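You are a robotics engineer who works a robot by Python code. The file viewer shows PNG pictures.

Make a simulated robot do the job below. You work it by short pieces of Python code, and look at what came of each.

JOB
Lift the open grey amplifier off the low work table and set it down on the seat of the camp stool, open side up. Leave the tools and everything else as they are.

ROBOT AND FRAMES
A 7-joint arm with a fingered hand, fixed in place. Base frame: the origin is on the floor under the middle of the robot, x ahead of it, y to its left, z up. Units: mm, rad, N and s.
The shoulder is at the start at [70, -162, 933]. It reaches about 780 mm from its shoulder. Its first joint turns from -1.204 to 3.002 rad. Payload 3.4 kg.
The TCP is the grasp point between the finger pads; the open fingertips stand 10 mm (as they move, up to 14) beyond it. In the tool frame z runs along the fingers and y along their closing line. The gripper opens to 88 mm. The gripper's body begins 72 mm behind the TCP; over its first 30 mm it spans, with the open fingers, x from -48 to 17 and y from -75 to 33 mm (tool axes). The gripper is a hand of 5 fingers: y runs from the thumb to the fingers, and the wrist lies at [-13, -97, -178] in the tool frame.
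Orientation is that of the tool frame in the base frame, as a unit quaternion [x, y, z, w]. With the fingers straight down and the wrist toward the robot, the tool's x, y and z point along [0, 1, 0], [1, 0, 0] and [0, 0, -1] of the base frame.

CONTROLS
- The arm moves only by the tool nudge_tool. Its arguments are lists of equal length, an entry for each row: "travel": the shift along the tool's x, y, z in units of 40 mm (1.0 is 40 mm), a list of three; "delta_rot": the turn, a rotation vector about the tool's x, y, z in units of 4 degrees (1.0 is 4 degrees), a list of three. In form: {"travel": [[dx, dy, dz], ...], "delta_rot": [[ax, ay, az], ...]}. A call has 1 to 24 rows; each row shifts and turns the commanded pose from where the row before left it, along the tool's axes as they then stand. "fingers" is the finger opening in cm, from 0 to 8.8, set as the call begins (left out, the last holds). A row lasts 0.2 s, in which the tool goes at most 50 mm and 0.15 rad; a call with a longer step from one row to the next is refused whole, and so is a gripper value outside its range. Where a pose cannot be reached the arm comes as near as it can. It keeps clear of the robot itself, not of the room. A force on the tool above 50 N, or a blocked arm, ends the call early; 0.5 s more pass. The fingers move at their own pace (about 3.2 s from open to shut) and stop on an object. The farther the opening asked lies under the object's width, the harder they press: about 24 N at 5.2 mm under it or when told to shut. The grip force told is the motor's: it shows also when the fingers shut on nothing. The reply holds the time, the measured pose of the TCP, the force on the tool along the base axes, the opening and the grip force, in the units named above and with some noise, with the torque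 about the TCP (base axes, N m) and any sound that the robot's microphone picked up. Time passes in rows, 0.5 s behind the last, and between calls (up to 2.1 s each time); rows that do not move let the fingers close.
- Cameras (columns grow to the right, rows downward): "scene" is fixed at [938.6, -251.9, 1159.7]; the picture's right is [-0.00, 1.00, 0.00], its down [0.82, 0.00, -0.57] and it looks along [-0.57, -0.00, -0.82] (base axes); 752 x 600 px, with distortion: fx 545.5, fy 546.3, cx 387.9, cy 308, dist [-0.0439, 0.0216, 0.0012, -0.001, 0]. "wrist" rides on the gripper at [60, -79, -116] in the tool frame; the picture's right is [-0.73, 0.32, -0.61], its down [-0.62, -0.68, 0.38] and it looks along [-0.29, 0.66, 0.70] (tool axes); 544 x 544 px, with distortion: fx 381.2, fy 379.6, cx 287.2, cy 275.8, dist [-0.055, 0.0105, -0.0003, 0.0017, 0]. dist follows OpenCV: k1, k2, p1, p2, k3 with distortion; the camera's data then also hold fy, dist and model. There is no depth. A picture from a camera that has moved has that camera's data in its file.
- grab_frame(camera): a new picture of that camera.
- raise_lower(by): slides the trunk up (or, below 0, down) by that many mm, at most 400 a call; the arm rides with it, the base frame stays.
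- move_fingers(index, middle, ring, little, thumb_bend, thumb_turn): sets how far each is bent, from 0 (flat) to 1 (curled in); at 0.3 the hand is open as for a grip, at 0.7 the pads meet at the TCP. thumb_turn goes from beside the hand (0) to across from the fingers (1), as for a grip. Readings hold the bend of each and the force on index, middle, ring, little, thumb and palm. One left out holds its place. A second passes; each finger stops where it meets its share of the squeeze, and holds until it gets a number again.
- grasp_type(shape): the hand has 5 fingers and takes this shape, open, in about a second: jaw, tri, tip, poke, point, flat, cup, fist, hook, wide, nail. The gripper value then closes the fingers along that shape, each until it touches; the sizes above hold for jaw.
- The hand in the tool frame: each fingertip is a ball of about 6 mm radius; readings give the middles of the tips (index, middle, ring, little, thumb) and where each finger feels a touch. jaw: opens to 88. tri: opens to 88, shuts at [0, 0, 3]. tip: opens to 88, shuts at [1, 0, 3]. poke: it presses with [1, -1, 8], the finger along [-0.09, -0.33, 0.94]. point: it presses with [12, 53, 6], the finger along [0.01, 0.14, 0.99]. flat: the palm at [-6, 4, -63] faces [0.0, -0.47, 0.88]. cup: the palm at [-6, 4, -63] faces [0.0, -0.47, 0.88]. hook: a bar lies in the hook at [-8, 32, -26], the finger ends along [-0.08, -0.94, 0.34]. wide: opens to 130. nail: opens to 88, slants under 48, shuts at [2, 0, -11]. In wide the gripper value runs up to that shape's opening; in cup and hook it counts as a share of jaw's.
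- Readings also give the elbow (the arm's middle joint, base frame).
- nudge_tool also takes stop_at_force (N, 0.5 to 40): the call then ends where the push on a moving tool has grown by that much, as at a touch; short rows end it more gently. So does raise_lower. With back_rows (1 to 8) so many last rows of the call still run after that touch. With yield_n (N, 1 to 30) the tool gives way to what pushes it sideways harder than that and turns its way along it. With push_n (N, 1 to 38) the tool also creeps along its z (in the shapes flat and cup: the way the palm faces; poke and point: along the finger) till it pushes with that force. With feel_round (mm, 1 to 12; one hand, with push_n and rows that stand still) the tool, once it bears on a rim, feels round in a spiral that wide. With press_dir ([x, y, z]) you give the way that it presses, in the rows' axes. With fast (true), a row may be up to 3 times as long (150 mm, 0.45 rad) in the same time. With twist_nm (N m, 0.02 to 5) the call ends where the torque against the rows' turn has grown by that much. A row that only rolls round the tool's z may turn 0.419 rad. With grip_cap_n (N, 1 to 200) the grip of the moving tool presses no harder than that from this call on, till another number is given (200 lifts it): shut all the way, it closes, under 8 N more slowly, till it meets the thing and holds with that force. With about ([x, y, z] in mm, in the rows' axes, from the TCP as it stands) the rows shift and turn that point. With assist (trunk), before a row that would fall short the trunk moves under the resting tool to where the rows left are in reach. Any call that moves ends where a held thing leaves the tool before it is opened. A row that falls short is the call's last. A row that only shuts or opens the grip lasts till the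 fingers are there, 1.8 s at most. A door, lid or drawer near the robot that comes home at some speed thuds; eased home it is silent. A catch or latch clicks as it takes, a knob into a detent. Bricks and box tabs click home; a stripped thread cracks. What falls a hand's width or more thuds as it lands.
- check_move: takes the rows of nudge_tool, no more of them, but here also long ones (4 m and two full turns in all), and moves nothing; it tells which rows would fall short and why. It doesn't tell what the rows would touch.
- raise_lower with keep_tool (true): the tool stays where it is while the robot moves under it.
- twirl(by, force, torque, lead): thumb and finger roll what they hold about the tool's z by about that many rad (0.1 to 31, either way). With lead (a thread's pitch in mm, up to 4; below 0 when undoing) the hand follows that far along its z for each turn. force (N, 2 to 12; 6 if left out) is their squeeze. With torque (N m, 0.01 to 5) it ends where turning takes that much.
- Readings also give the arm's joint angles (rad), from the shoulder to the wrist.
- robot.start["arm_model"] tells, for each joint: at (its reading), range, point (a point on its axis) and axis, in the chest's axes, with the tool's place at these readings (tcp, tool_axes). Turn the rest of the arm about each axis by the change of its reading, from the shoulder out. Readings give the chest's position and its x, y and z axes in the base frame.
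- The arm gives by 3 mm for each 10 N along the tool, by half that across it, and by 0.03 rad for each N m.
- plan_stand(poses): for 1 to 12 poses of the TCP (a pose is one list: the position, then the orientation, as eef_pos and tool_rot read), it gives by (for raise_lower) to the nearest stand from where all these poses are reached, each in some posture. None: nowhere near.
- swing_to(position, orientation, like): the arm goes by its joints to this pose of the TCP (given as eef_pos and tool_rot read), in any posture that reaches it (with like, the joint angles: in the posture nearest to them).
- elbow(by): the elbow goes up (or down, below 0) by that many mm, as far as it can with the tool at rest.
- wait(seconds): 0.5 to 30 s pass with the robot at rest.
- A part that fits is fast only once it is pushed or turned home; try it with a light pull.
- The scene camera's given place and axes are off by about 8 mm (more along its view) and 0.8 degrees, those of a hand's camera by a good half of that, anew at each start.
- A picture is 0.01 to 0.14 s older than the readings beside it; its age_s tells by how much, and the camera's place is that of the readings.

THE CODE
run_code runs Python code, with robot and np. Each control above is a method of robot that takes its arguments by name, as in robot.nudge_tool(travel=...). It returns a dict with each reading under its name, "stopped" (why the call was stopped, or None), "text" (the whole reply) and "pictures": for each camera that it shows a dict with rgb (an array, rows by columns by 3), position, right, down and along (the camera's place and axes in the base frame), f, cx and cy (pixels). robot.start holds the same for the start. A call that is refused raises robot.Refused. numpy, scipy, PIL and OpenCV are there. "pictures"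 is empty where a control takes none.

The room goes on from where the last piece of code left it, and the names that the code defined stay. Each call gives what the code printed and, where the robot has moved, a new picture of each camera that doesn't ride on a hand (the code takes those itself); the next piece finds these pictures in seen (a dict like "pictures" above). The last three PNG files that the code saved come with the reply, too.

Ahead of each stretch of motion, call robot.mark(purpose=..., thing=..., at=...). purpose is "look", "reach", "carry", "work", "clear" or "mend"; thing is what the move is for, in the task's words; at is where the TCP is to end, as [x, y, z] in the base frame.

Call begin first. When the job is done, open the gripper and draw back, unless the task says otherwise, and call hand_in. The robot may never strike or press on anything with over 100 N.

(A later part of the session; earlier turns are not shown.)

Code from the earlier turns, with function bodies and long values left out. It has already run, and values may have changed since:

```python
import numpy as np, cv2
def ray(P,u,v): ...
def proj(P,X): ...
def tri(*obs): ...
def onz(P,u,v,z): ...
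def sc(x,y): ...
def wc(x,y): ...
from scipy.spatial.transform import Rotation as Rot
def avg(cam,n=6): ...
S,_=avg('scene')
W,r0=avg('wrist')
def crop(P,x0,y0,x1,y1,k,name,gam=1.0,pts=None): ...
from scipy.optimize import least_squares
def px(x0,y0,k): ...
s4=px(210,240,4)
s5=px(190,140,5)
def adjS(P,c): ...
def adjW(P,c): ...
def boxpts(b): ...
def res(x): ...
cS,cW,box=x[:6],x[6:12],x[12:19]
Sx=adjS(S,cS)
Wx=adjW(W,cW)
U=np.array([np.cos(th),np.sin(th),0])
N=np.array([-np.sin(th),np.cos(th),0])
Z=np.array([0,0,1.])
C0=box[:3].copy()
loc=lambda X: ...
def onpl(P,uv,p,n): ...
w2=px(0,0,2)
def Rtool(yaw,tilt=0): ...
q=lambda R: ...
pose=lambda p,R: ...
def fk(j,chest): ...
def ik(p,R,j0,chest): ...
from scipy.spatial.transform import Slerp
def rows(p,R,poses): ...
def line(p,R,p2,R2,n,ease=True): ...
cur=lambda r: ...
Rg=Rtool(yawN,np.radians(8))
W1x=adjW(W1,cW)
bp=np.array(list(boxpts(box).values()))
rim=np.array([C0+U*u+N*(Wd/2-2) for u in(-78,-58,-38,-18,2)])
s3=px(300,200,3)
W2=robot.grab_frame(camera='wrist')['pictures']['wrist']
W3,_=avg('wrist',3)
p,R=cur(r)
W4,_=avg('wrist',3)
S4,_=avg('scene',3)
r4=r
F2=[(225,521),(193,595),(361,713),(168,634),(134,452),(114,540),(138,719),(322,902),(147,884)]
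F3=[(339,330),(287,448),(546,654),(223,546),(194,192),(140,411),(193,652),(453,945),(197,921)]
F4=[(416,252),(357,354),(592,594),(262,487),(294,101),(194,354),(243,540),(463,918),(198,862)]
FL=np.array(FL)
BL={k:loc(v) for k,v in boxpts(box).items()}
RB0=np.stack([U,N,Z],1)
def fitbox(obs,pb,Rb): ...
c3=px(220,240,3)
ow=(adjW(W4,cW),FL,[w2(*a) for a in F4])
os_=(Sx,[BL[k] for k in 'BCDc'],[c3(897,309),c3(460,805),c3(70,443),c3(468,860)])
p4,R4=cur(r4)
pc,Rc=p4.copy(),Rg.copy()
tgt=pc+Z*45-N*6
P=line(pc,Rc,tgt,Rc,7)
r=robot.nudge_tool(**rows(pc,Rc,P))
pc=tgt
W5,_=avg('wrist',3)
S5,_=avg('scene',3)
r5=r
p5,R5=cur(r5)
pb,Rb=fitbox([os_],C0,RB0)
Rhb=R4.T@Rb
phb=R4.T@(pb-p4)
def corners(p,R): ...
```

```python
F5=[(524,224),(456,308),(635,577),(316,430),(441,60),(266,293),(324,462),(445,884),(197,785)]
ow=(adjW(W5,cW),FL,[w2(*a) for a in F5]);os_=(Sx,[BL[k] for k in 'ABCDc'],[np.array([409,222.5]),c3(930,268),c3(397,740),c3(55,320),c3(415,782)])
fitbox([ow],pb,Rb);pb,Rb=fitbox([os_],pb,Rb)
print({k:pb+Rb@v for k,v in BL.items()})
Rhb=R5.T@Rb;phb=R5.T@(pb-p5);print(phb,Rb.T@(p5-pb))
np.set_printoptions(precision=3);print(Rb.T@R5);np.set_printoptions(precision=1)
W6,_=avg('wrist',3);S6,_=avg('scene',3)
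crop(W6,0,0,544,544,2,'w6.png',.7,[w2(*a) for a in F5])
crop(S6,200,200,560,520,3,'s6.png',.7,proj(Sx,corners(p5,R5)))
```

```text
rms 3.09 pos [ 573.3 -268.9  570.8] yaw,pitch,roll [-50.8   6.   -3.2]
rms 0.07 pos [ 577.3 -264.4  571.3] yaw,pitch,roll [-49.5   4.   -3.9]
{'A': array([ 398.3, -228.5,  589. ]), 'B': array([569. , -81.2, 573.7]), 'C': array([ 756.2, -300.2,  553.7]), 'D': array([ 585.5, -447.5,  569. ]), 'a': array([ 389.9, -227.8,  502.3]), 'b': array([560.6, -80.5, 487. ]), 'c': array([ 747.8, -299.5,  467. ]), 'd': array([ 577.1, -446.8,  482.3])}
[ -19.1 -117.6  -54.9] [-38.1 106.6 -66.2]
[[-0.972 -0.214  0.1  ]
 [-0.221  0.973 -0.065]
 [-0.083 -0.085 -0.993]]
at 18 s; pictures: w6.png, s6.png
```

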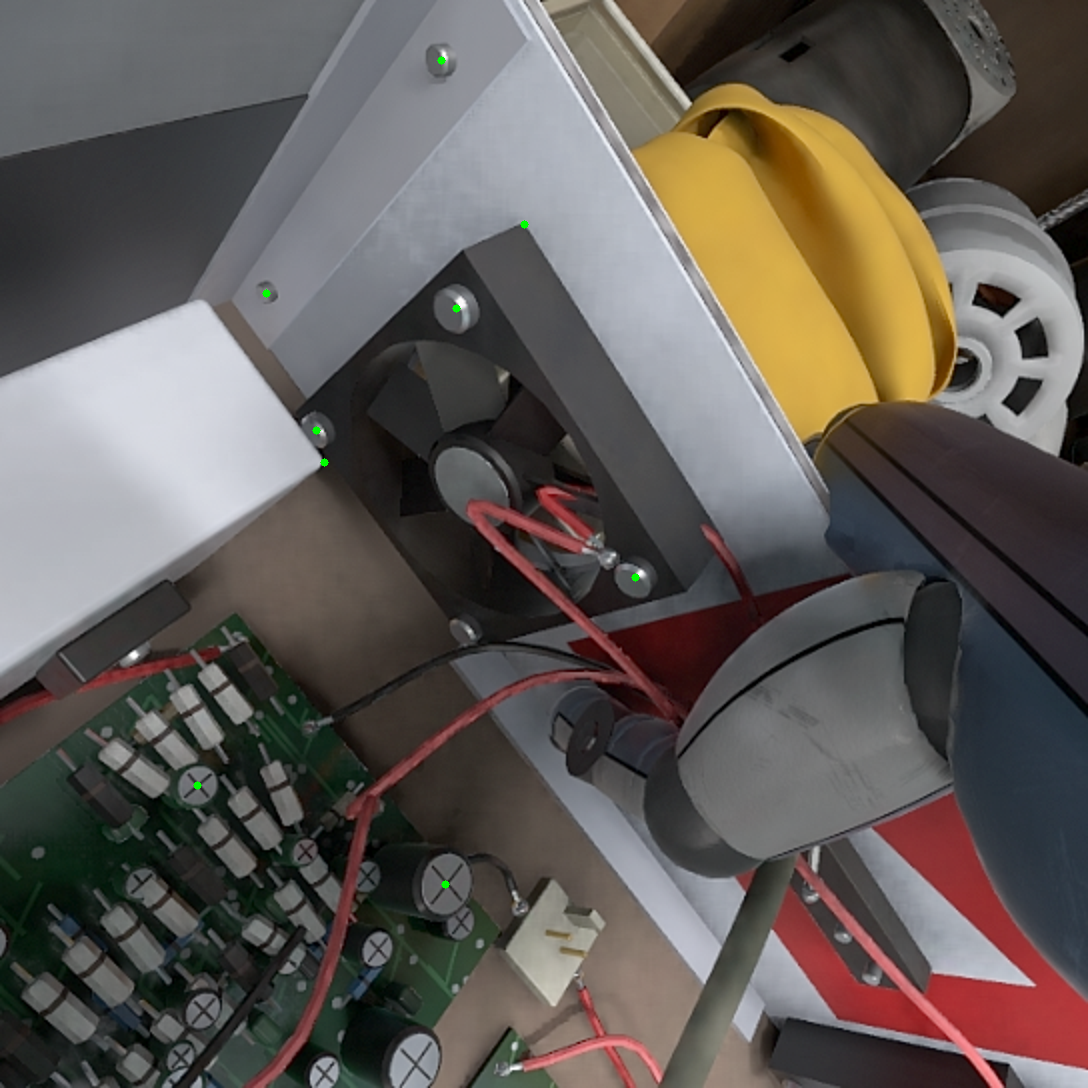

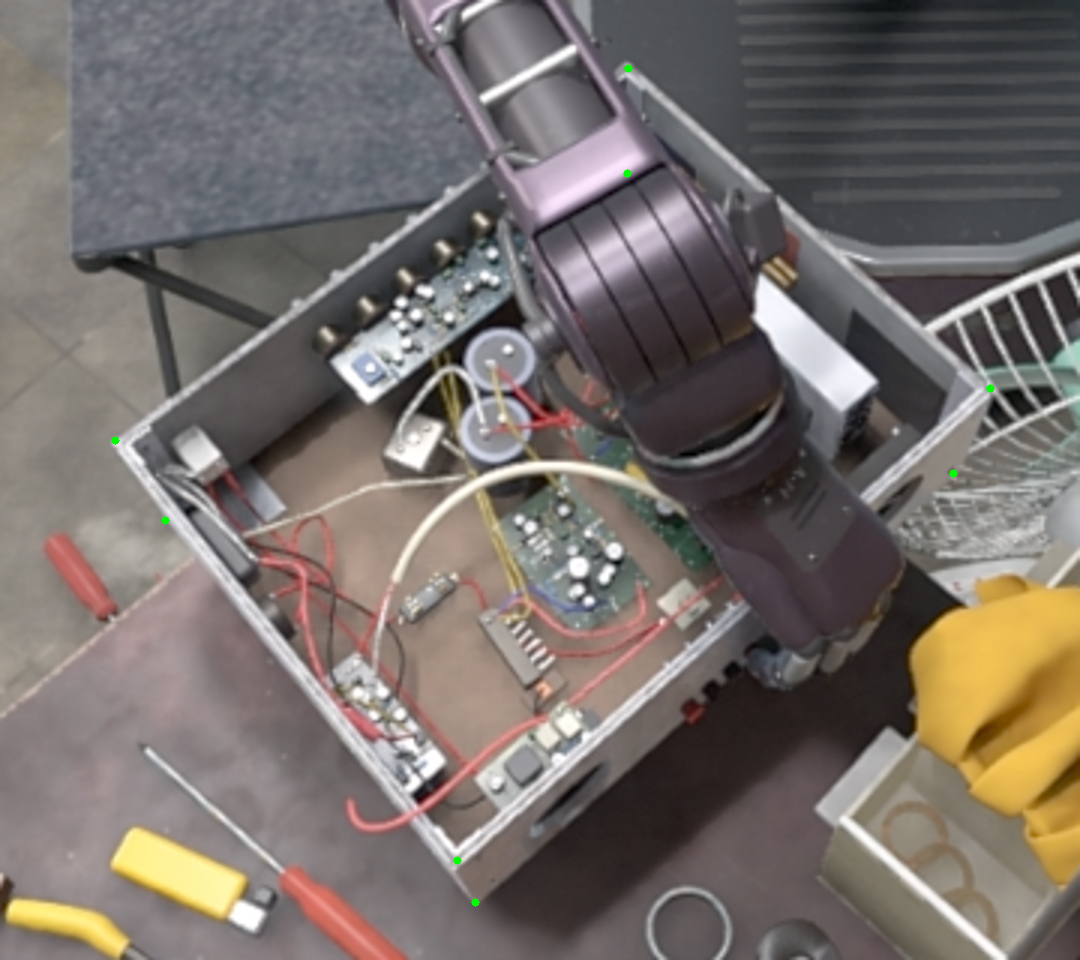

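```python
tc=onz(Wx,*w2(405,852),435);print('table corner',tc,loc(tc),loc(onz(Sx,62,555,435)),loc(onz(Sx,236,408,435)),loc(onz(Wx,*w2(283,280),435)))
# blend of the two pose estimates
Rb=Rot.from_euler('ZYX',[-49.7,4.5,-3.7],degrees=True).as_matrix();Rhb=R5.T@Rb
seat=np.array([139,-451.5,340.])
Rbf=Rot.from_euler('Z',-80,degrees=True).as_matrix();pbf=seat+Z*(87+40)
sm=lambda s:(lambda t:t*t*(3-2*t))(np.clip(s,0,1))
sl=Slerp([0,1],Rot.from_matrix([Rb,Rbf]));P=[]
for i in range(1,25):
    s=i/24;a=sm(s/.88)
    c=pb+(pbf-pb)*a;c[2]=pb[2]+12*sm(s/.2)+(pbf[2]-pb[2]-12)*sm((s-.55)/.45)
    B=sl(a).as_matrix();R=B@Rhb.T;p=c-R@phb;P.append((p,R))
    cs=np.array([c+B@BL[k] for k in 'abcd']);print(i,p,'minz',cs[:,2].min().round(),'maxx',cs[:,0].max().round())
print(robot.check_move(**rows(p5,R5,P))['text'])
print(robot.check_move(**rows(p5,R5,P[1::2]+[(P[-1][0]-Z*55,P[-1][1])]))['text'])
```

```text
table corner [ 397.9 -271.6  435. ] [-161.3 -117.5  -87. ] [ 402.  -197.8  -87. ] [ 131.4 -161.1  -87. ] [-115.4  186.   -87. ]
1 [ 624.2 -166.8  502.2] minz 468.0 maxx 744.0
2 [ 617.1 -170.9  505.4] minz 471.0 maxx 736.0
3 [ 605.9 -177.3  509.1] minz 475.0 maxx 723.0
4 [ 591.  -185.9  512.1] minz 479.0 maxx 705.0
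5 [ 572.8 -196.4  513. ] minz 481.0 maxx 683.0
6 [ 552.  -208.5  513.1] minz 482.0 maxx 659.0
7 [ 528.8 -222.   513.2] minz 483.0 maxx 631.0
8 [ 503.8 -236.6  513.3] minz 484.0 maxx 601.0
9 [ 477.5 -252.1  513.5] minz 485.0 maxx 569.0
10 [ 450.3 -268.2  513.7] minz 486.0 maxx 536.0
11 [ 422.7 -284.6  514. ] minz 488.0 maxx 503.0
12 [ 395.1 -301.   514.2] minz 489.0 maxx 469.0
13 [ 368.2 -317.   514.6] minz 490.0 maxx 436.0
14 [ 342.4 -332.5  513. ] minz 490.0 maxx 405.0
15 [ 318.3 -347.   506.6] minz 484.0 maxx 375.0
16 [ 296.2 -360.2  496.1] minz 474.0 maxx 348.0
17 [ 276.9 -371.8  482.7] minz 461.0 maxx 324.0
18 [ 260.8 -381.5  467.5] minz 447.0 maxx 305.0
19 [ 248.4 -389.   451.6] minz 431.0 maxx 289.0
20 [ 240.3 -393.8  436.1] minz 416.0 maxx 279.0
21 [ 237.1 -395.8  422. ] minz 402.0 maxx 275.0
22 [ 237.1 -395.8  410.6] minz 390.0 maxx 275.0
23 [ 237.1 -395.8  402.9] minz 383.0 maxx 275.0
24 [ 237.1 -395.8  400.1] minz 380.0 maxx 275.0
every row is in reach
fingertips at the last pose, as now bent (base frame): [[244.0, -389.0, 395.0], [247.0, -404.0, 396.0], [252.0, -415.0, 402.0], [257.0, -425.0, 415.0], [233.0, -396.0, 403.0]]
every row is in reach
fingertips at the last pose, as now bent (base frame): [[244.0, -389.0, 340.0], [247.0, -404.0, 341.0], [252.0, -416.0, 348.0], [257.0, -425.0, 360.0], [233.0, -396.0, 348.0]]
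at 18 s; pictures: scene
```

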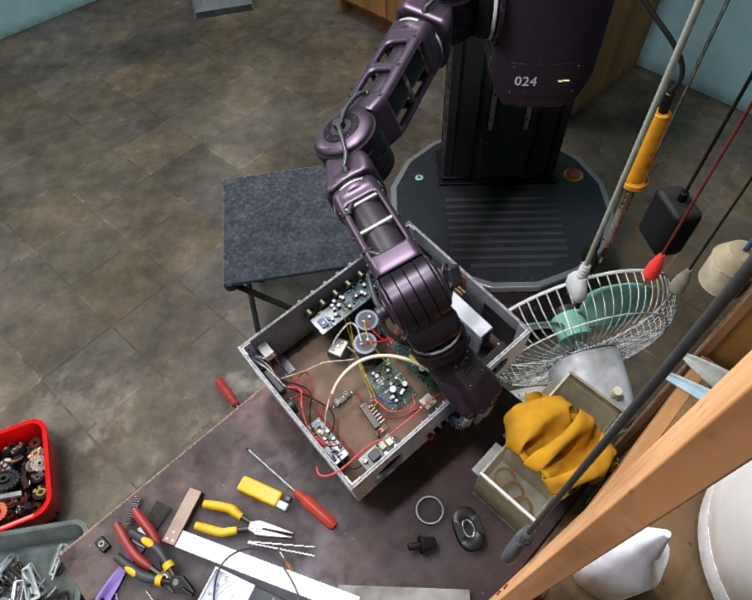

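```python
print('knob',tri((Sx,617,390),(W1x,*w2(195,278))))
# fan guard outline rays from the first wrist picture, shown in the scene picture at several heights
for uv in[(150,260),(200,330),(230,430),(215,540),(150,610)]:
    print(uv,[(z,onz(Wx,*w2(*uv),z)[:2].round().tolist(),proj(Sx,onz(Wx,*w2(*uv),z))[0].round().tolist()) for z in(350,420,490)])
for p,R in P[:12:2]: print(corners(p,R)[[4,5]])
```

```text
knob (array([585.3,  72.7, 428.6]), [0.4, 0.4])
(150, 260) [(350, [634.0, 27.0], [578.0, 443.0]), (420, [577.0, -2.0], [563.0, 389.0]), (490, [520.0, -32.0], [547.0, 331.0])]
(200, 330) [(350, [617.0, -24.0], [543.0, 432.0]), (420, [563.0, -45.0], [533.0, 380.0]), (490, [508.0, -66.0], [523.0, 324.0])]
(230, 430) [(350, [573.0, -80.0], [504.0, 407.0]), (420, [526.0, -91.0], [499.0, 359.0]), (490, [479.0, -103.0], [495.0, 308.0])]
(215, 540) [(350, [509.0, -117.0], [476.0, 371.0]), (420, [473.0, -122.0], [476.0, 330.0]), (490, [437.0, -128.0], [475.0, 285.0])]
(150, 610) [(350, [455.0, -117.0], [473.0, 343.0]), (420, [428.0, -123.0], [473.0, 307.0]), (490, [401.0, -128.0], [473.0, 267.0])]
[[ 387.2 -227.   504.5]
 [ 558.9  -80.9  490. ]]
[[ 367.4 -231.4  510.4]
 [ 542.9  -89.7  496.4]]
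[[ 332.1 -239.4  512.6]
 [ 514.  -106.   499.5]]
[[ 285.9 -250.3  510.4]
 [ 475.8 -128.3  498.6]]
[[ 233.2 -263.2  507.8]
 [ 431.4 -155.   497.7]]
[[ 178.3 -277.4  505. ]
 [ 384.2 -184.4  497. ]]
at 18 s; pictures: none, as the robot has not moved
```

```python
rS=[s3(660,308),s3(720,280),s3(800,248),s3(880,225),s3(950,213),s4(1115,340),s4(1200,280),np.array([650,271.])]
rW=[w2(*a) for a in[(0,128),(50,185),(100,245),(150,320),(190,390),(215,460),(220,520),(195,580),(140,612),(70,624)]]
def ring(x,n=720):
    a=np.array([np.cos(x[3])*np.cos(x[4]),np.sin(x[3])*np.cos(x[4]),np.sin(x[4])]);e1=np.cross(a,Z);e1/=np.linalg.norm(e1);e2=np.cross(e1,a)
    t=np.linspace(0,2*np.pi,n)[:,None];return x[:3]+x[5]*(np.cos(t)*e1+np.sin(t)*e2)
def rr(x):
    X=ring(x,3000);o=[]
    for Pc,L in((Sx,rS),(Wx,rW)):
        for uv in L:
            c,d=ray(Pc,*uv);o.append(np.linalg.norm(np.cross(X-c,d),axis=1).min())
    return np.array(o)
best=min((least_squares(rr,[500,30,400,a,0.1,160],x_scale=[10,10,10,.1,.1,10],diff_step=1e-3) for a in(2.5,2.9,3.3,3.7)),key=lambda f:f.cost)
print(best.x,best.fun);RX=ring(best.x)
def bdist(p,R,X):
    l=(X-(p+R@phb))@(R@Rhb)+[0,0,43.5];return np.linalg.norm(np.maximum(np.abs(l)-[144.5,113,43.5],0),axis=1).min()
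print('now',bdist(p5,R5,RX),[round(bdist(p,R,RX)) for p,R in P]);print(RX[:360:20])
crop(S,440,230,720,450,4,'a.png',.8,proj(Sx,RX[::12]));crop(W,0,0,272,400,3,'b.png',.8,np.clip(proj(Wx,RX[::12]),-999,999))
```

```text
[446.4  51.4 377.9   3.3   0.1 178.6] [0.6 0.2 1.  1.3 0.8 1.1 1.4 1.8 1.2 0.1 0.1 0.9 0.3 0.2 0.5 0.2 1.  1.2]
now 44.41318351201424 [44, 44, 42, 40, 37, 35, 42, 59, 81, 106, 132, 158, 185, 210, 232, 252, 269, 282, 293, 299, 301, 300, 300, 299]
[[ 416.7  227.5  377.9]
 [ 420.4  225.4  408.8]
 [ 425.   218.   438.7]
 [ 430.2  205.5  466.8]
 [ 435.9  188.3  492.1]
 [ 441.9  166.9  514. ]
 [ 448.1  142.   531.8]
 [ 454.2  114.4  544.8]
 [ 460.    84.8  552.8]
 [ 465.5   54.2  555.4]
 [ 470.4   23.6  552.7]
 [ 474.5   -6.3  544.6]
 [ 477.8  -34.3  531.4]
 [ 480.1  -59.8  513.5]
 [ 481.4  -81.8  491.5]
 [ 481.6  -99.8  466.1]
 [ 480.8 -113.2  438. ]
 [ 478.9 -121.6  408. ]]
at 18 s; pictures: a.png, b.png
```

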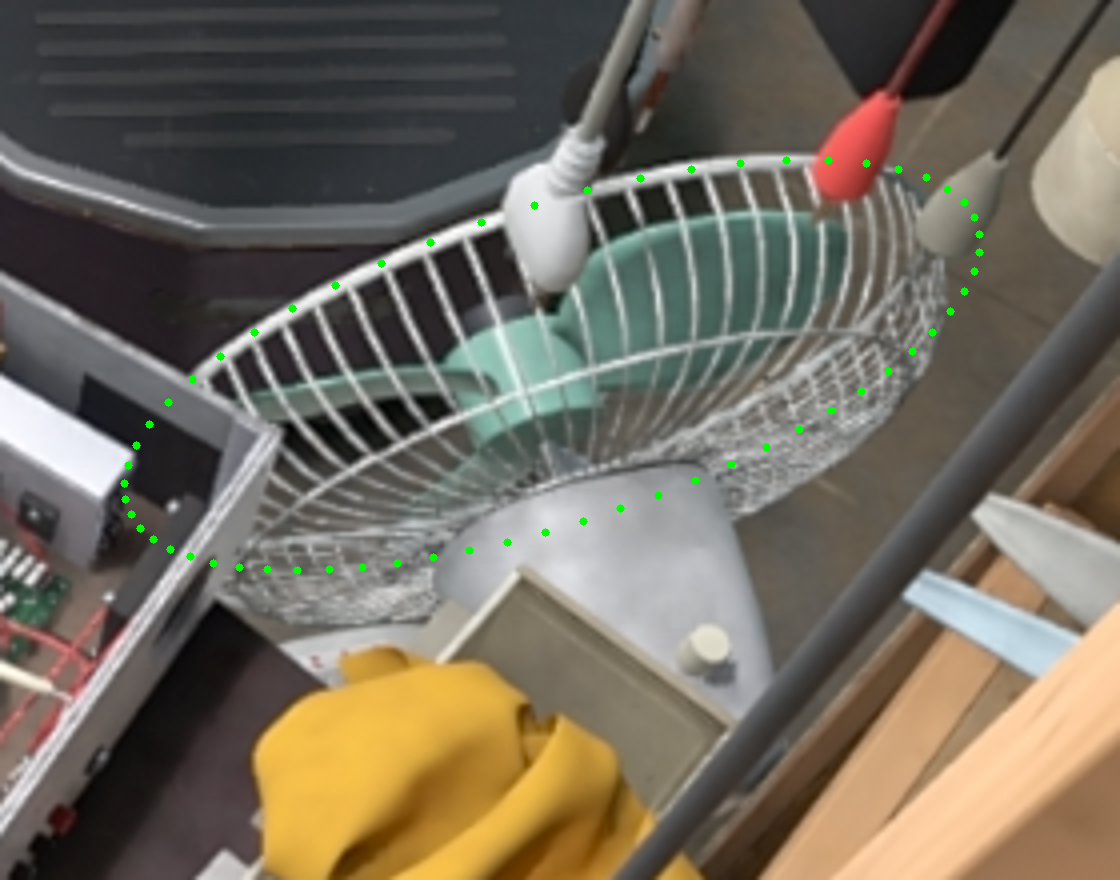

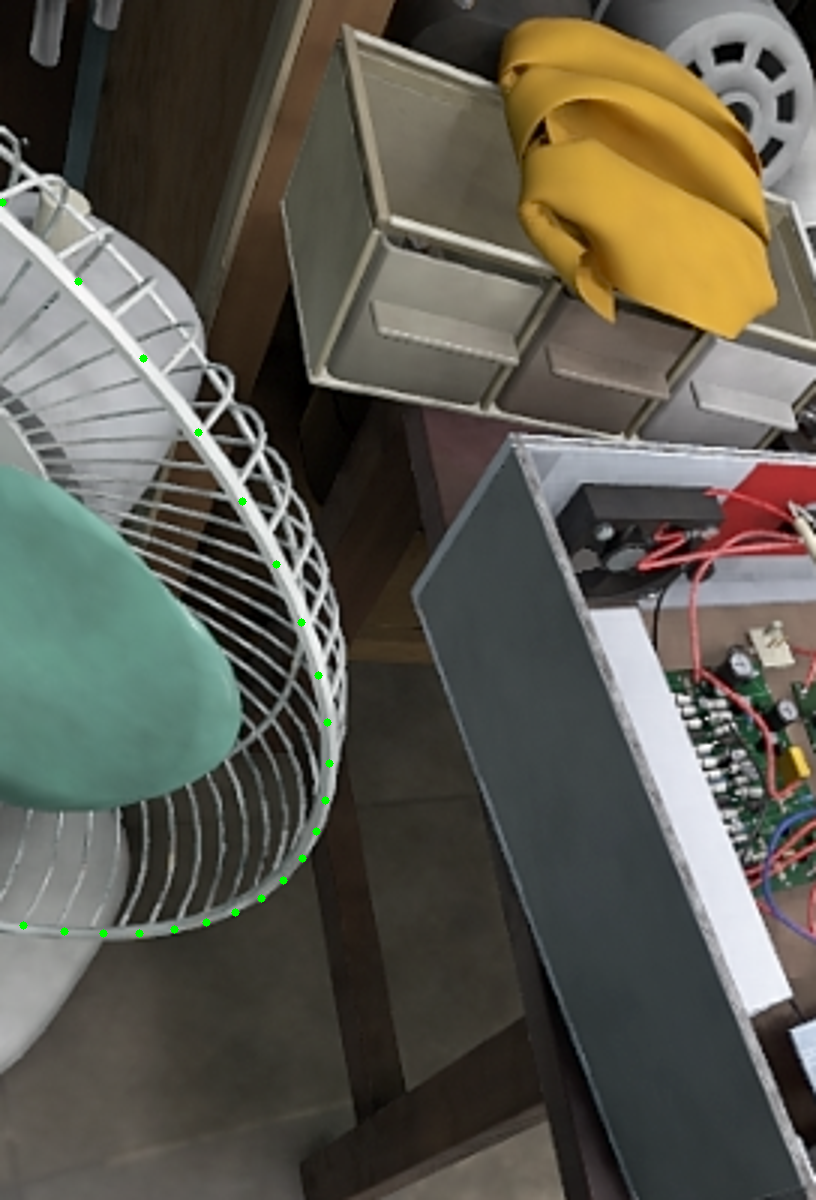

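```python
P=[];ctrl=pb+np.array([-110,-125,0])
for i in range(1,25):
    s=i/24;a=sm(s/.88)
    c=(1-a)**2*pb+2*a*(1-a)*ctrl+a*a*pbf;c[2]=pb[2]+12*sm(s/.2)+(pbf[2]-pb[2]-12)*sm((s-.57)/.43)
    B=sl(a).as_matrix();R=B@Rhb.T;P.append((c-R@phb,R))
print([round(bdist(p,R,RX)) for p,R in P]);print([round(bdist(p,R,tc[None])) for p,R in P])
rw=rows(p5,R5,P);ck=robot.check_move(**rw)['text'];print(ck)
if ck.startswith('every row'):
    robot.mark(purpose='carry',thing='open grey amplifier',at=(P[-1][0]-Z*40).tolist())
    r=robot.nudge_tool(**rw);print(r['text'])
    W7,_=avg('wrist',3);S7,_=avg('scene',3);p7,R7=cur(r)
    seatc=np.array([onz(Sx,*s5(*p),340) for p in [(172,720),(945,598),(838,105),(166,195)]])
    crop(W7,0,0,544,544,2,'w7.png',.7,[w2(*a) for a in F5])
    crop(S7,170,70,420,320,4,'s7.png',.7,proj(Sx,corners(p7,R7)))
```

```text
[45, 48, 51, 54, 57, 60, 62, 67, 77, 92, 112, 135, 160, 187, 212, 236, 257, 275, 289, 298, 301, 300, 300, 299]
[70, 71, 73, 74, 74, 72, 70, 68, 66, 64, 63, 62, 61, 67, 82, 101, 121, 140, 157, 168, 173, 173, 173, 173]
every row is in reach
fingertips at the last pose, as now bent (base frame): [[244.0, -389.0, 395.0], [247.0, -404.0, 396.0], [252.0, -415.0, 403.0], [257.0, -425.0, 415.0], [233.0, -396.0, 403.0]]
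time_s: 23.5
eef_pos: [237.5, -396.4, 399.2]
tool_rot: [0.55, 0.832, -0.069, 0.024]
force: [0.5, -0.1, -12.3]
wrist_torque: [0.38, -1.44, 0.01]
grip_width: 2.8
finger_force: 24.4
shape: jaw
bend: [0.63, 0.7, 0.71, 0.71, 0.63, 1.0]
finger forces: [22.1, 9.0, 2.9, 0.0, 34.5, 0.5]
fingertips: [[3.8, 7.9, 5.4], [-9.2, 3.9, 5.2], [-22.2, 2.4, 0.9], [-34.5, 4.6, -10.5], [1.3, -4.5, -1.6]]
touch: [[5.2, 6.1, 4.7], [-8.8, 0.9, 4.7], [-27.3, 0.6, 0.5], -, [0.8, -20.8, -34.5]]
joint angles: [1.105, 1.993, -1.925, 2.218, 0.974, -0.29, 0.089]
elbow: [-25.7, -453.7, 768.2]
joints allow a turn about the tool's z of: [1.222, 0.0]
trunk travel left (down, up): [-218.0, 722.0]
chest position: [0.5, -2.3, 731.3]
chest axes: [[1.0, 0.0, 0.0002], [0.0, 1.0, 0.0038], [-0.0002, -0.0038, 1.0]]
at 24 s; pictures: scene, w7.png, s7.png
```

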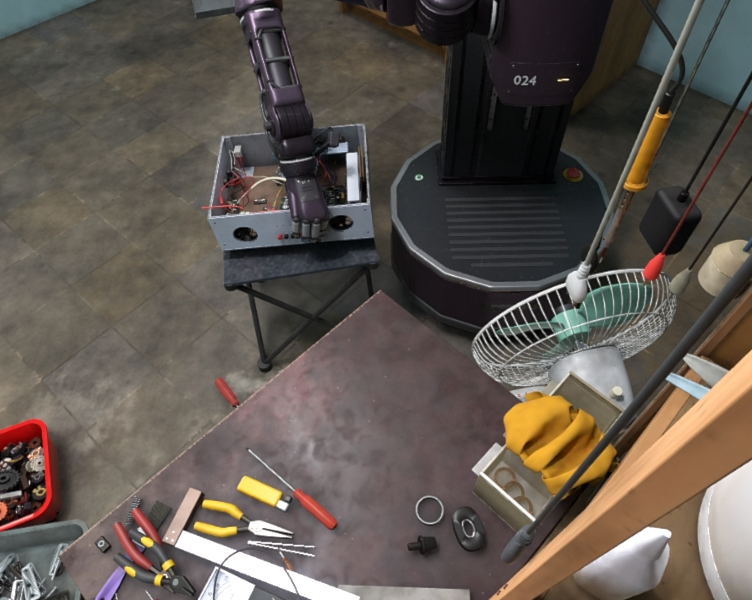

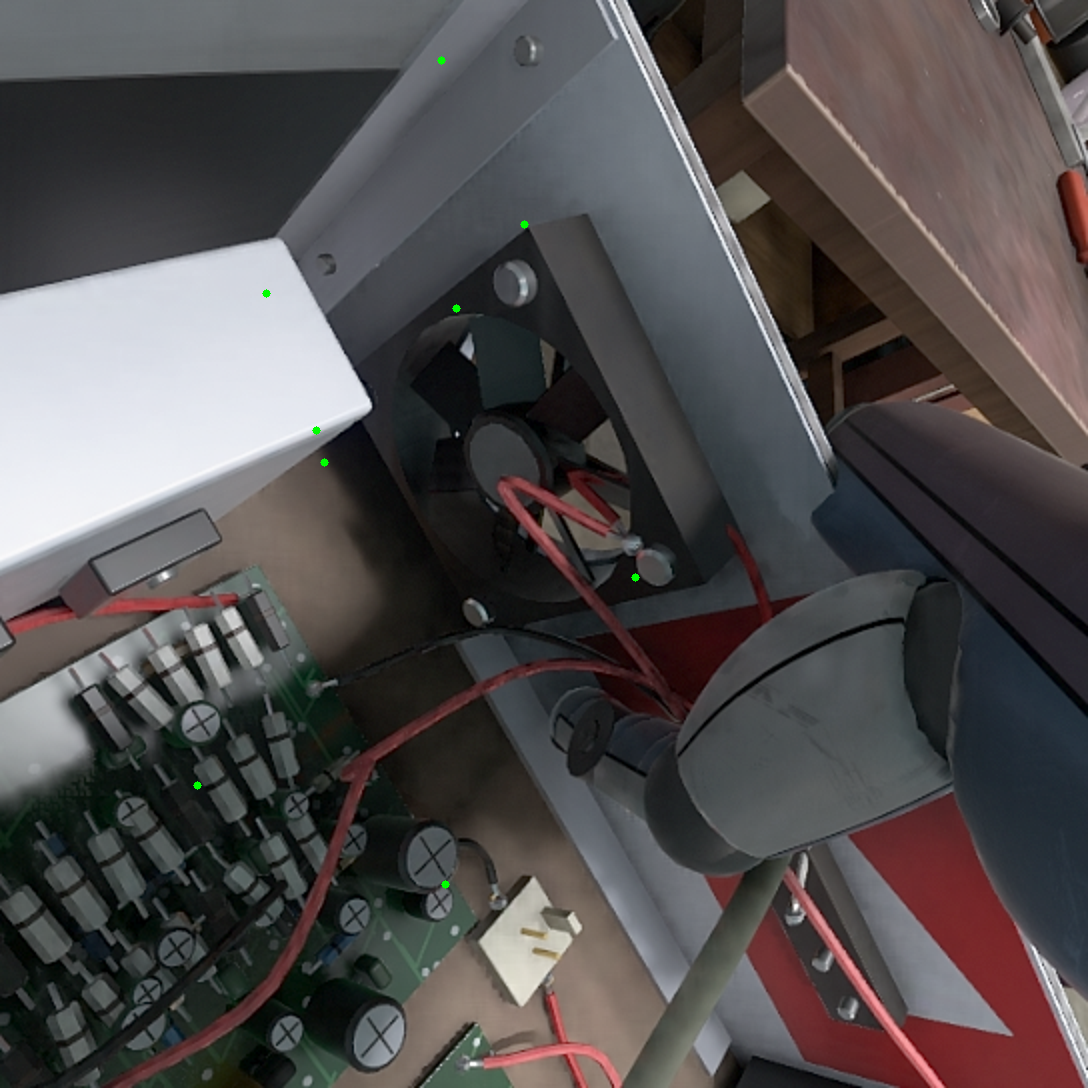

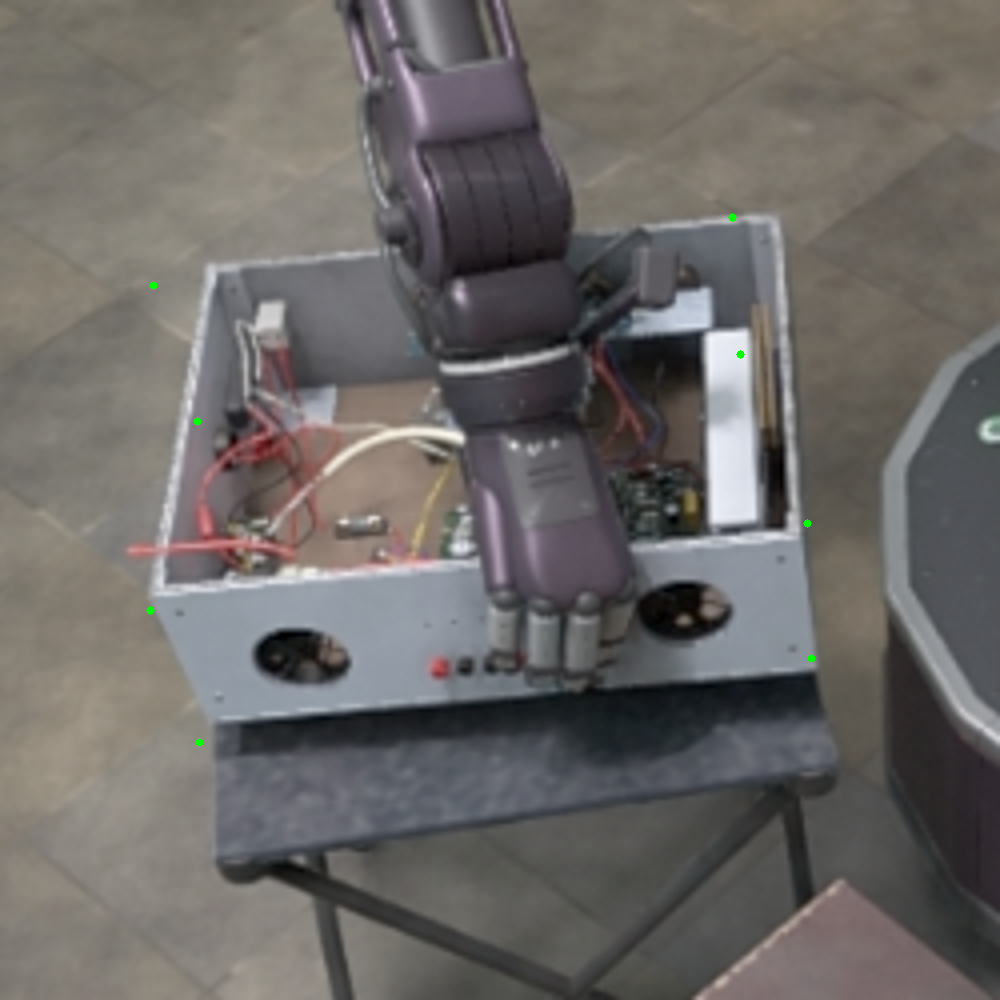

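```python
c4=px(170,70,4)
F7=[(586,214),(515,283),(656,565),None,(527,51),(325,265),(373,406),(430,855),(200,722)]
ix=[i for i,a in enumerate(F7) if a]
ow=(adjW(W7,cW),FL[ix],[w2(*F7[i]) for i in ix]);os_=(Sx,[BL[k] for k in 'ABCDcb'],[c4(779,215),c4(803,536),c4(152,594),c4(207,264),c4(208,724),c4(817,670)])
pw,Rw=fitbox([ow],pbf,Rbf);pb,Rb=fitbox([os_],pbf,Rbf)
print({k:pb+Rb@v for k,v in BL.items()});print(Rb.T@(p7-pb),Rw.T@(p7-pw))
print('table corner',tri((Sx,*c4(842,880)),(adjW(W7,cW),*w2(790,65)),(Wx,*w2(405,852))))
print([onz(Sx,*c4(*a),340) for a in[(218,860),(840,760)]],seatc,seatc.mean(0))
print('cross',onz(Sx,*c4(572,988),170))
```

```text
rms 4.19 pos [ 128.8 -442.6  462.1] yaw,pitch,roll [-87.    3.2   2. ]
rms 0.25 pos [ 136.3 -441.5  467. ] yaw,pitch,roll [-86.3   1.7  -0.3]
{'A': array([  14.3, -304.7,  471.8]), 'B': array([ 239.8, -290.2,  470.7]), 'C': array([ 258.3, -578.2,  462.2]), 'D': array([  32.8, -592.7,  463.3]), 'a': array([  13.7, -302.2,  384.8]), 'b': array([ 239.2, -287.7,  383.6]), 'c': array([ 257.7, -575.7,  375.1]), 'd': array([  32.2, -590.2,  376.3])}
[-36.5 104.2 -68.4] [-36.9 108.6 -68.9]
table corner (array([ 399.1, -273.8,  432. ]), [0.3, 0.7, 1.0])
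[array([ 313. , -571.6,  340. ]), array([ 258.5, -278.1,  340. ])] [[ 310.5 -572.3  340. ]
 [ 257.4 -280.1  340. ]
 [ -30.2 -329.3  340. ]
 [  19.6 -624.2  340. ]] [ 139.3 -451.4  340. ]
cross [ 274.6 -429.2  170. ]
at 24 s; pictures: none, as the robot has not moved
```

```python
Rb=Rot.from_euler('ZYX',[-86.4,2.2,0.2],degrees=True).as_matrix();pb=np.array([135,-441.7,466.])
Rhb=R7.T@Rb;phb=R7.T@(pb-p7)
Rbf=Rot.from_euler('Z',-79.5,degrees=True).as_matrix();Rf=Rbf@Rhb.T;pf=seat+Z*87-Rf@phb
P=line(p7,R7,pf+Z*18,Rf,6,False)+line(pf+Z*18,Rf,pf-Z*22,Rf,14,False)
rw=rows(p7,R7,P);ck=robot.check_move(**rw)['text'];print(pf,ck)
if ck.startswith('every row'):
    robot.mark(purpose='carry',thing='open grey amplifier',at=pf.tolist())
    r=robot.nudge_tool(**rw,stop_at_force=9);print(r['text'])
    W8,_=avg('wrist',3);S8,_=avg('scene',3);p8,R8=cur(r)
    crop(W8,0,0,544,544,2,'w8.png',.7,[w2(*a) for a in F7 if a])
    crop(S8,170,70,420,320,4,'s8.png',.7,proj(Sx,corners(p8,R8)))
```

```text
[ 235.6 -396.8  358.4] every row is in reach
fingertips at the last pose, as now bent (base frame): [[241.0, -389.0, 332.0], [245.0, -403.0, 334.0], [250.0, -414.0, 340.0], [257.0, -422.0, 353.0], [231.0, -396.0, 340.0]]
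time_s: 26.7
eef_pos: [237.0, -394.8, 366.9]
tool_rot: [0.502, 0.861, -0.078, 0.028]
force: [0.0, -0.7, -11.4]
wrist_torque: [0.4, -1.46, -0.01]
grip_width: 1.7
finger_force: 24.3
shape: jaw
bend: [0.64, 0.7, 0.72, 0.71, 0.63, 0.98]
finger forces: [24.3, 8.5, 4.1, 0.0, 35.9, 0.7]
fingertips: [[4.7, 6.7, 5.3], [-9.4, 2.4, 5.1], [-22.4, 0.3, -0.7], [-34.5, 4.6, -10.5], [4.3, -4.5, -1.9]]
touch: [[6.0, 4.4, 4.9], [-7.9, -1.2, 5.0], [-25.8, -1.2, -1.6], -, [2.3, -21.0, -35.1]]
joint angles: [1.161, 1.911, -2.058, 2.135, 0.988, -0.225, -0.051]
elbow: [-6.5, -463.6, 753.5]
joints allow a turn about the tool's z of: [0.524, 0.0]
trunk travel left (down, up): [-219.0, 721.0]
chest position: [0.5, -2.2, 731.2]
chest axes: [[1.0, 0.0, 0.0002], [0.0, 1.0, 0.0037], [-0.0002, -0.0037, 1.0]]
stopped in row 13: the force on the tool changed by as much as was asked; the commanded pose now lies on the row's line, as far along as the tool got
at 27 s; pictures: scene, w8.png, s8.png
```

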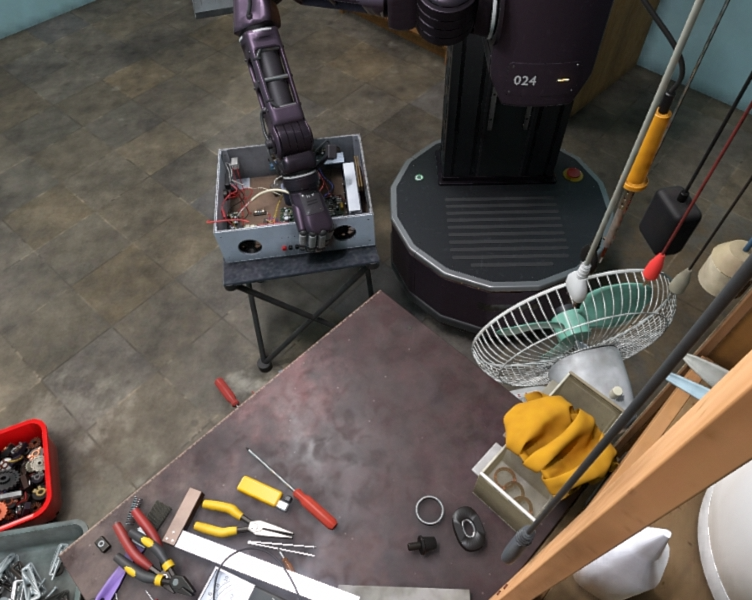

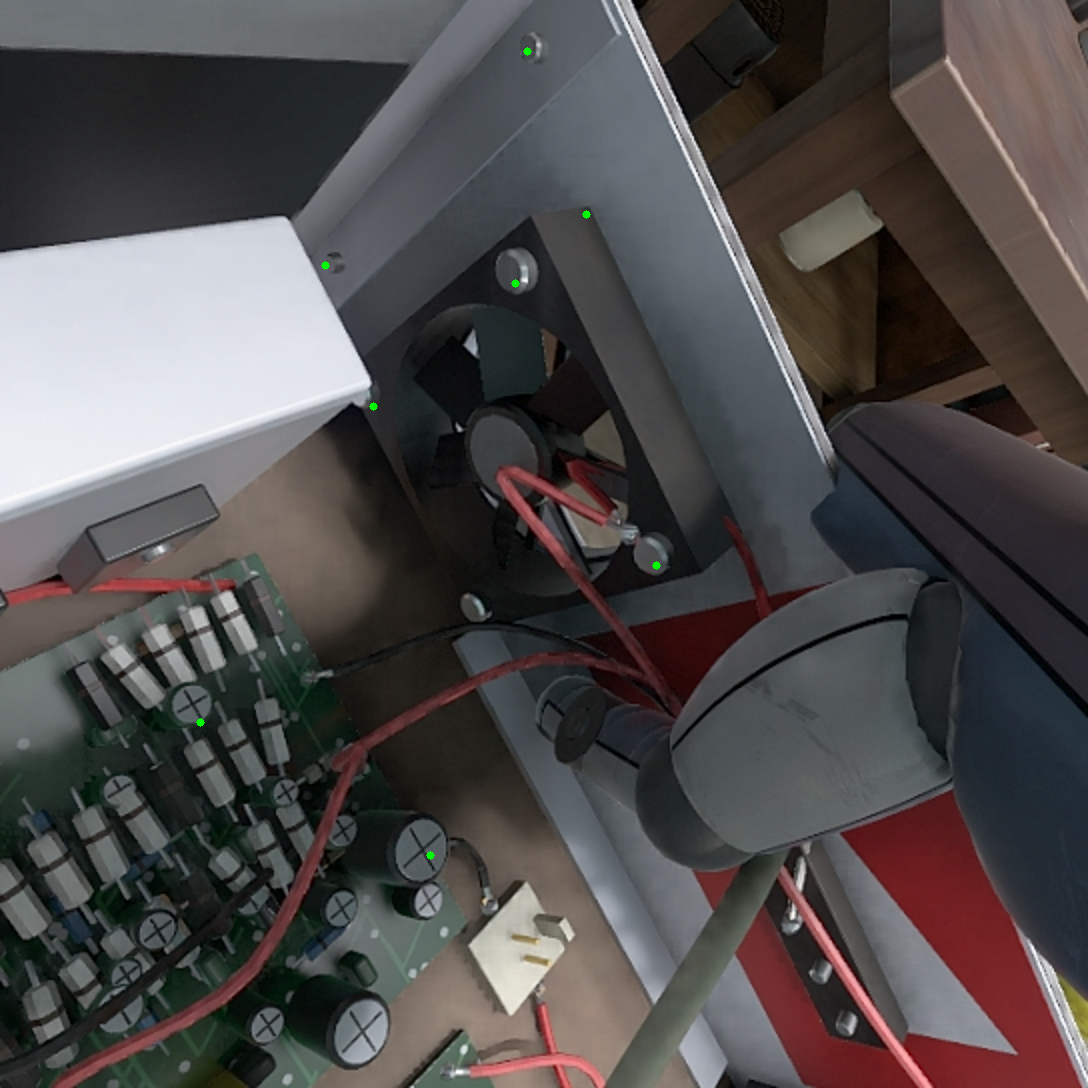

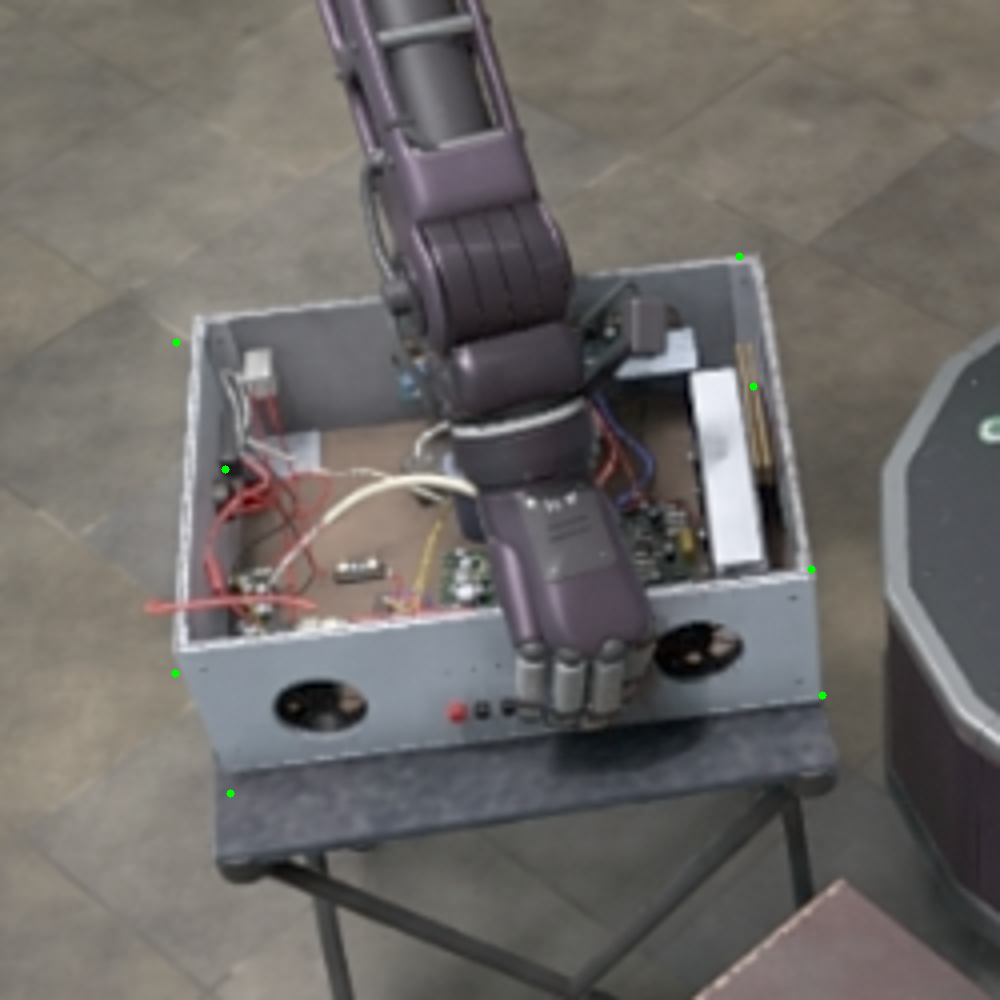

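```python
os_=(Sx,[BL[k] for k in 'ABCDcb'],[c4(758,255),c4(811,574),c4(176,649),c4(195,317),c4(223,772),c4(824,703)])
pb,Rb=fitbox([os_],pbf,Rbf);print({k:pb+Rb@v for k,v in BL.items()},Rb.T@(p8-pb))
F8=[(588,207),(516,270),(652,553),None,(533,48),(334,263),(372,386),(420,850),(191,704)]
fitbox([(adjW(W8,cW),FL[ix],[w2(*F8[i]) for i in ix])],pb,Rb)
for z in(340,345,350):print(z,np.array([onz(Sx,*s5(*p),z) for p in [(172,720),(945,598),(838,105),(166,195)]]).mean(0))
```

```text
rms 0.48 pos [ 137.3 -445.1  438.9] yaw,pitch,roll [-82.5   0.2  -0.9]
{'A': array([   6.5, -316.7,  441.1]), 'B': array([ 230.5, -287.2,  437.6]), 'C': array([ 268.1, -573.5,  436.6]), 'D': array([  44.1, -602.9,  440.2]), 'a': array([   5.1, -316.6,  354.1]), 'b': array([ 229.1, -287.1,  350.5]), 'c': array([ 266.7, -573.4,  349.6]), 'd': array([  42.7, -602.8,  353.1])} [-36.6 106.5 -70.4]
rms 4.59 pos [ 129.7 -448.1  431.6] yaw,pitch,roll [-82.6   1.7   1.3]
340 [ 139.3 -451.4  340. ]
345 [ 144.2 -450.2  345. ]
350 [ 149.1 -449.   350. ]
at 27 s; pictures: none, as the robot has not moved
```

```python
robot.mark(purpose='carry',thing='open grey amplifier',at=(p8-Z*4).tolist())
P=line(p8,R8,p8-Z*4,R8,3,False);P+=[P[-1]]*2
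r=robot.nudge_tool(**rows(p8,R8,P));print(r['text'])
fz=r.get('mean force',r['force'])[2]
if fz>-4:
    robot.mark(purpose='clear',thing='open grey amplifier',at=(p8+Z*170).tolist())
    r=robot.nudge_tool(travel=[[0,0,0]],delta_rot=[[0,0,0]],fingers=4.2);print(r['text'])
W9,_=avg('wrist',3);S9,_=avg('scene',3);p9,R9=cur(r)
crop(W9,0,0,544,544,2,'w9.png',.7)
crop(S9,170,70,420,320,4,'s9.png',.7)
```

```text
time_s: 27.7
eef_pos: [235.9, -395.0, 366.3]
tool_rot: [0.502, 0.861, -0.077, 0.029]
force: [1.2, 0.6, -4.2]
mean force: [1.14, 0.5, -4.17]
wrist_torque: [0.33, -1.33, 0.01]
grip_width: 1.8
finger_force: 23.9
shape: jaw
bend: [0.64, 0.7, 0.72, 0.71, 0.63, 0.98]
finger forces: [24.3, 9.3, 3.6, 0.0, 34.3, 1.0]
fingertips: [[4.7, 6.7, 5.3], [-9.4, 2.4, 5.1], [-23.0, -1.1, -1.2], [-34.5, 4.6, -10.5], [4.3, -4.5, -1.9]]
touch: [[5.6, 4.7, 5.6], [-7.5, -0.8, 5.0], [-25.2, -2.0, -1.4], -, [3.1, -22.1, -36.2]]
joint angles: [1.166, 1.908, -2.068, 2.128, 0.974, -0.22, -0.042]
elbow: [-7.5, -461.0, 749.4]
joints allow a turn about the tool's z of: [0.524, 0.0]
trunk travel left (down, up): [-219.0, 721.0]
chest position: [0.4, -2.0, 731.7]
chest axes: [[1.0, 0.0001, 0.0005], [-0.0001, 1.0, 0.0029], [-0.0005, -0.0029, 1.0]]
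at 28 s; pictures: scene, w9.png, s9.png
```

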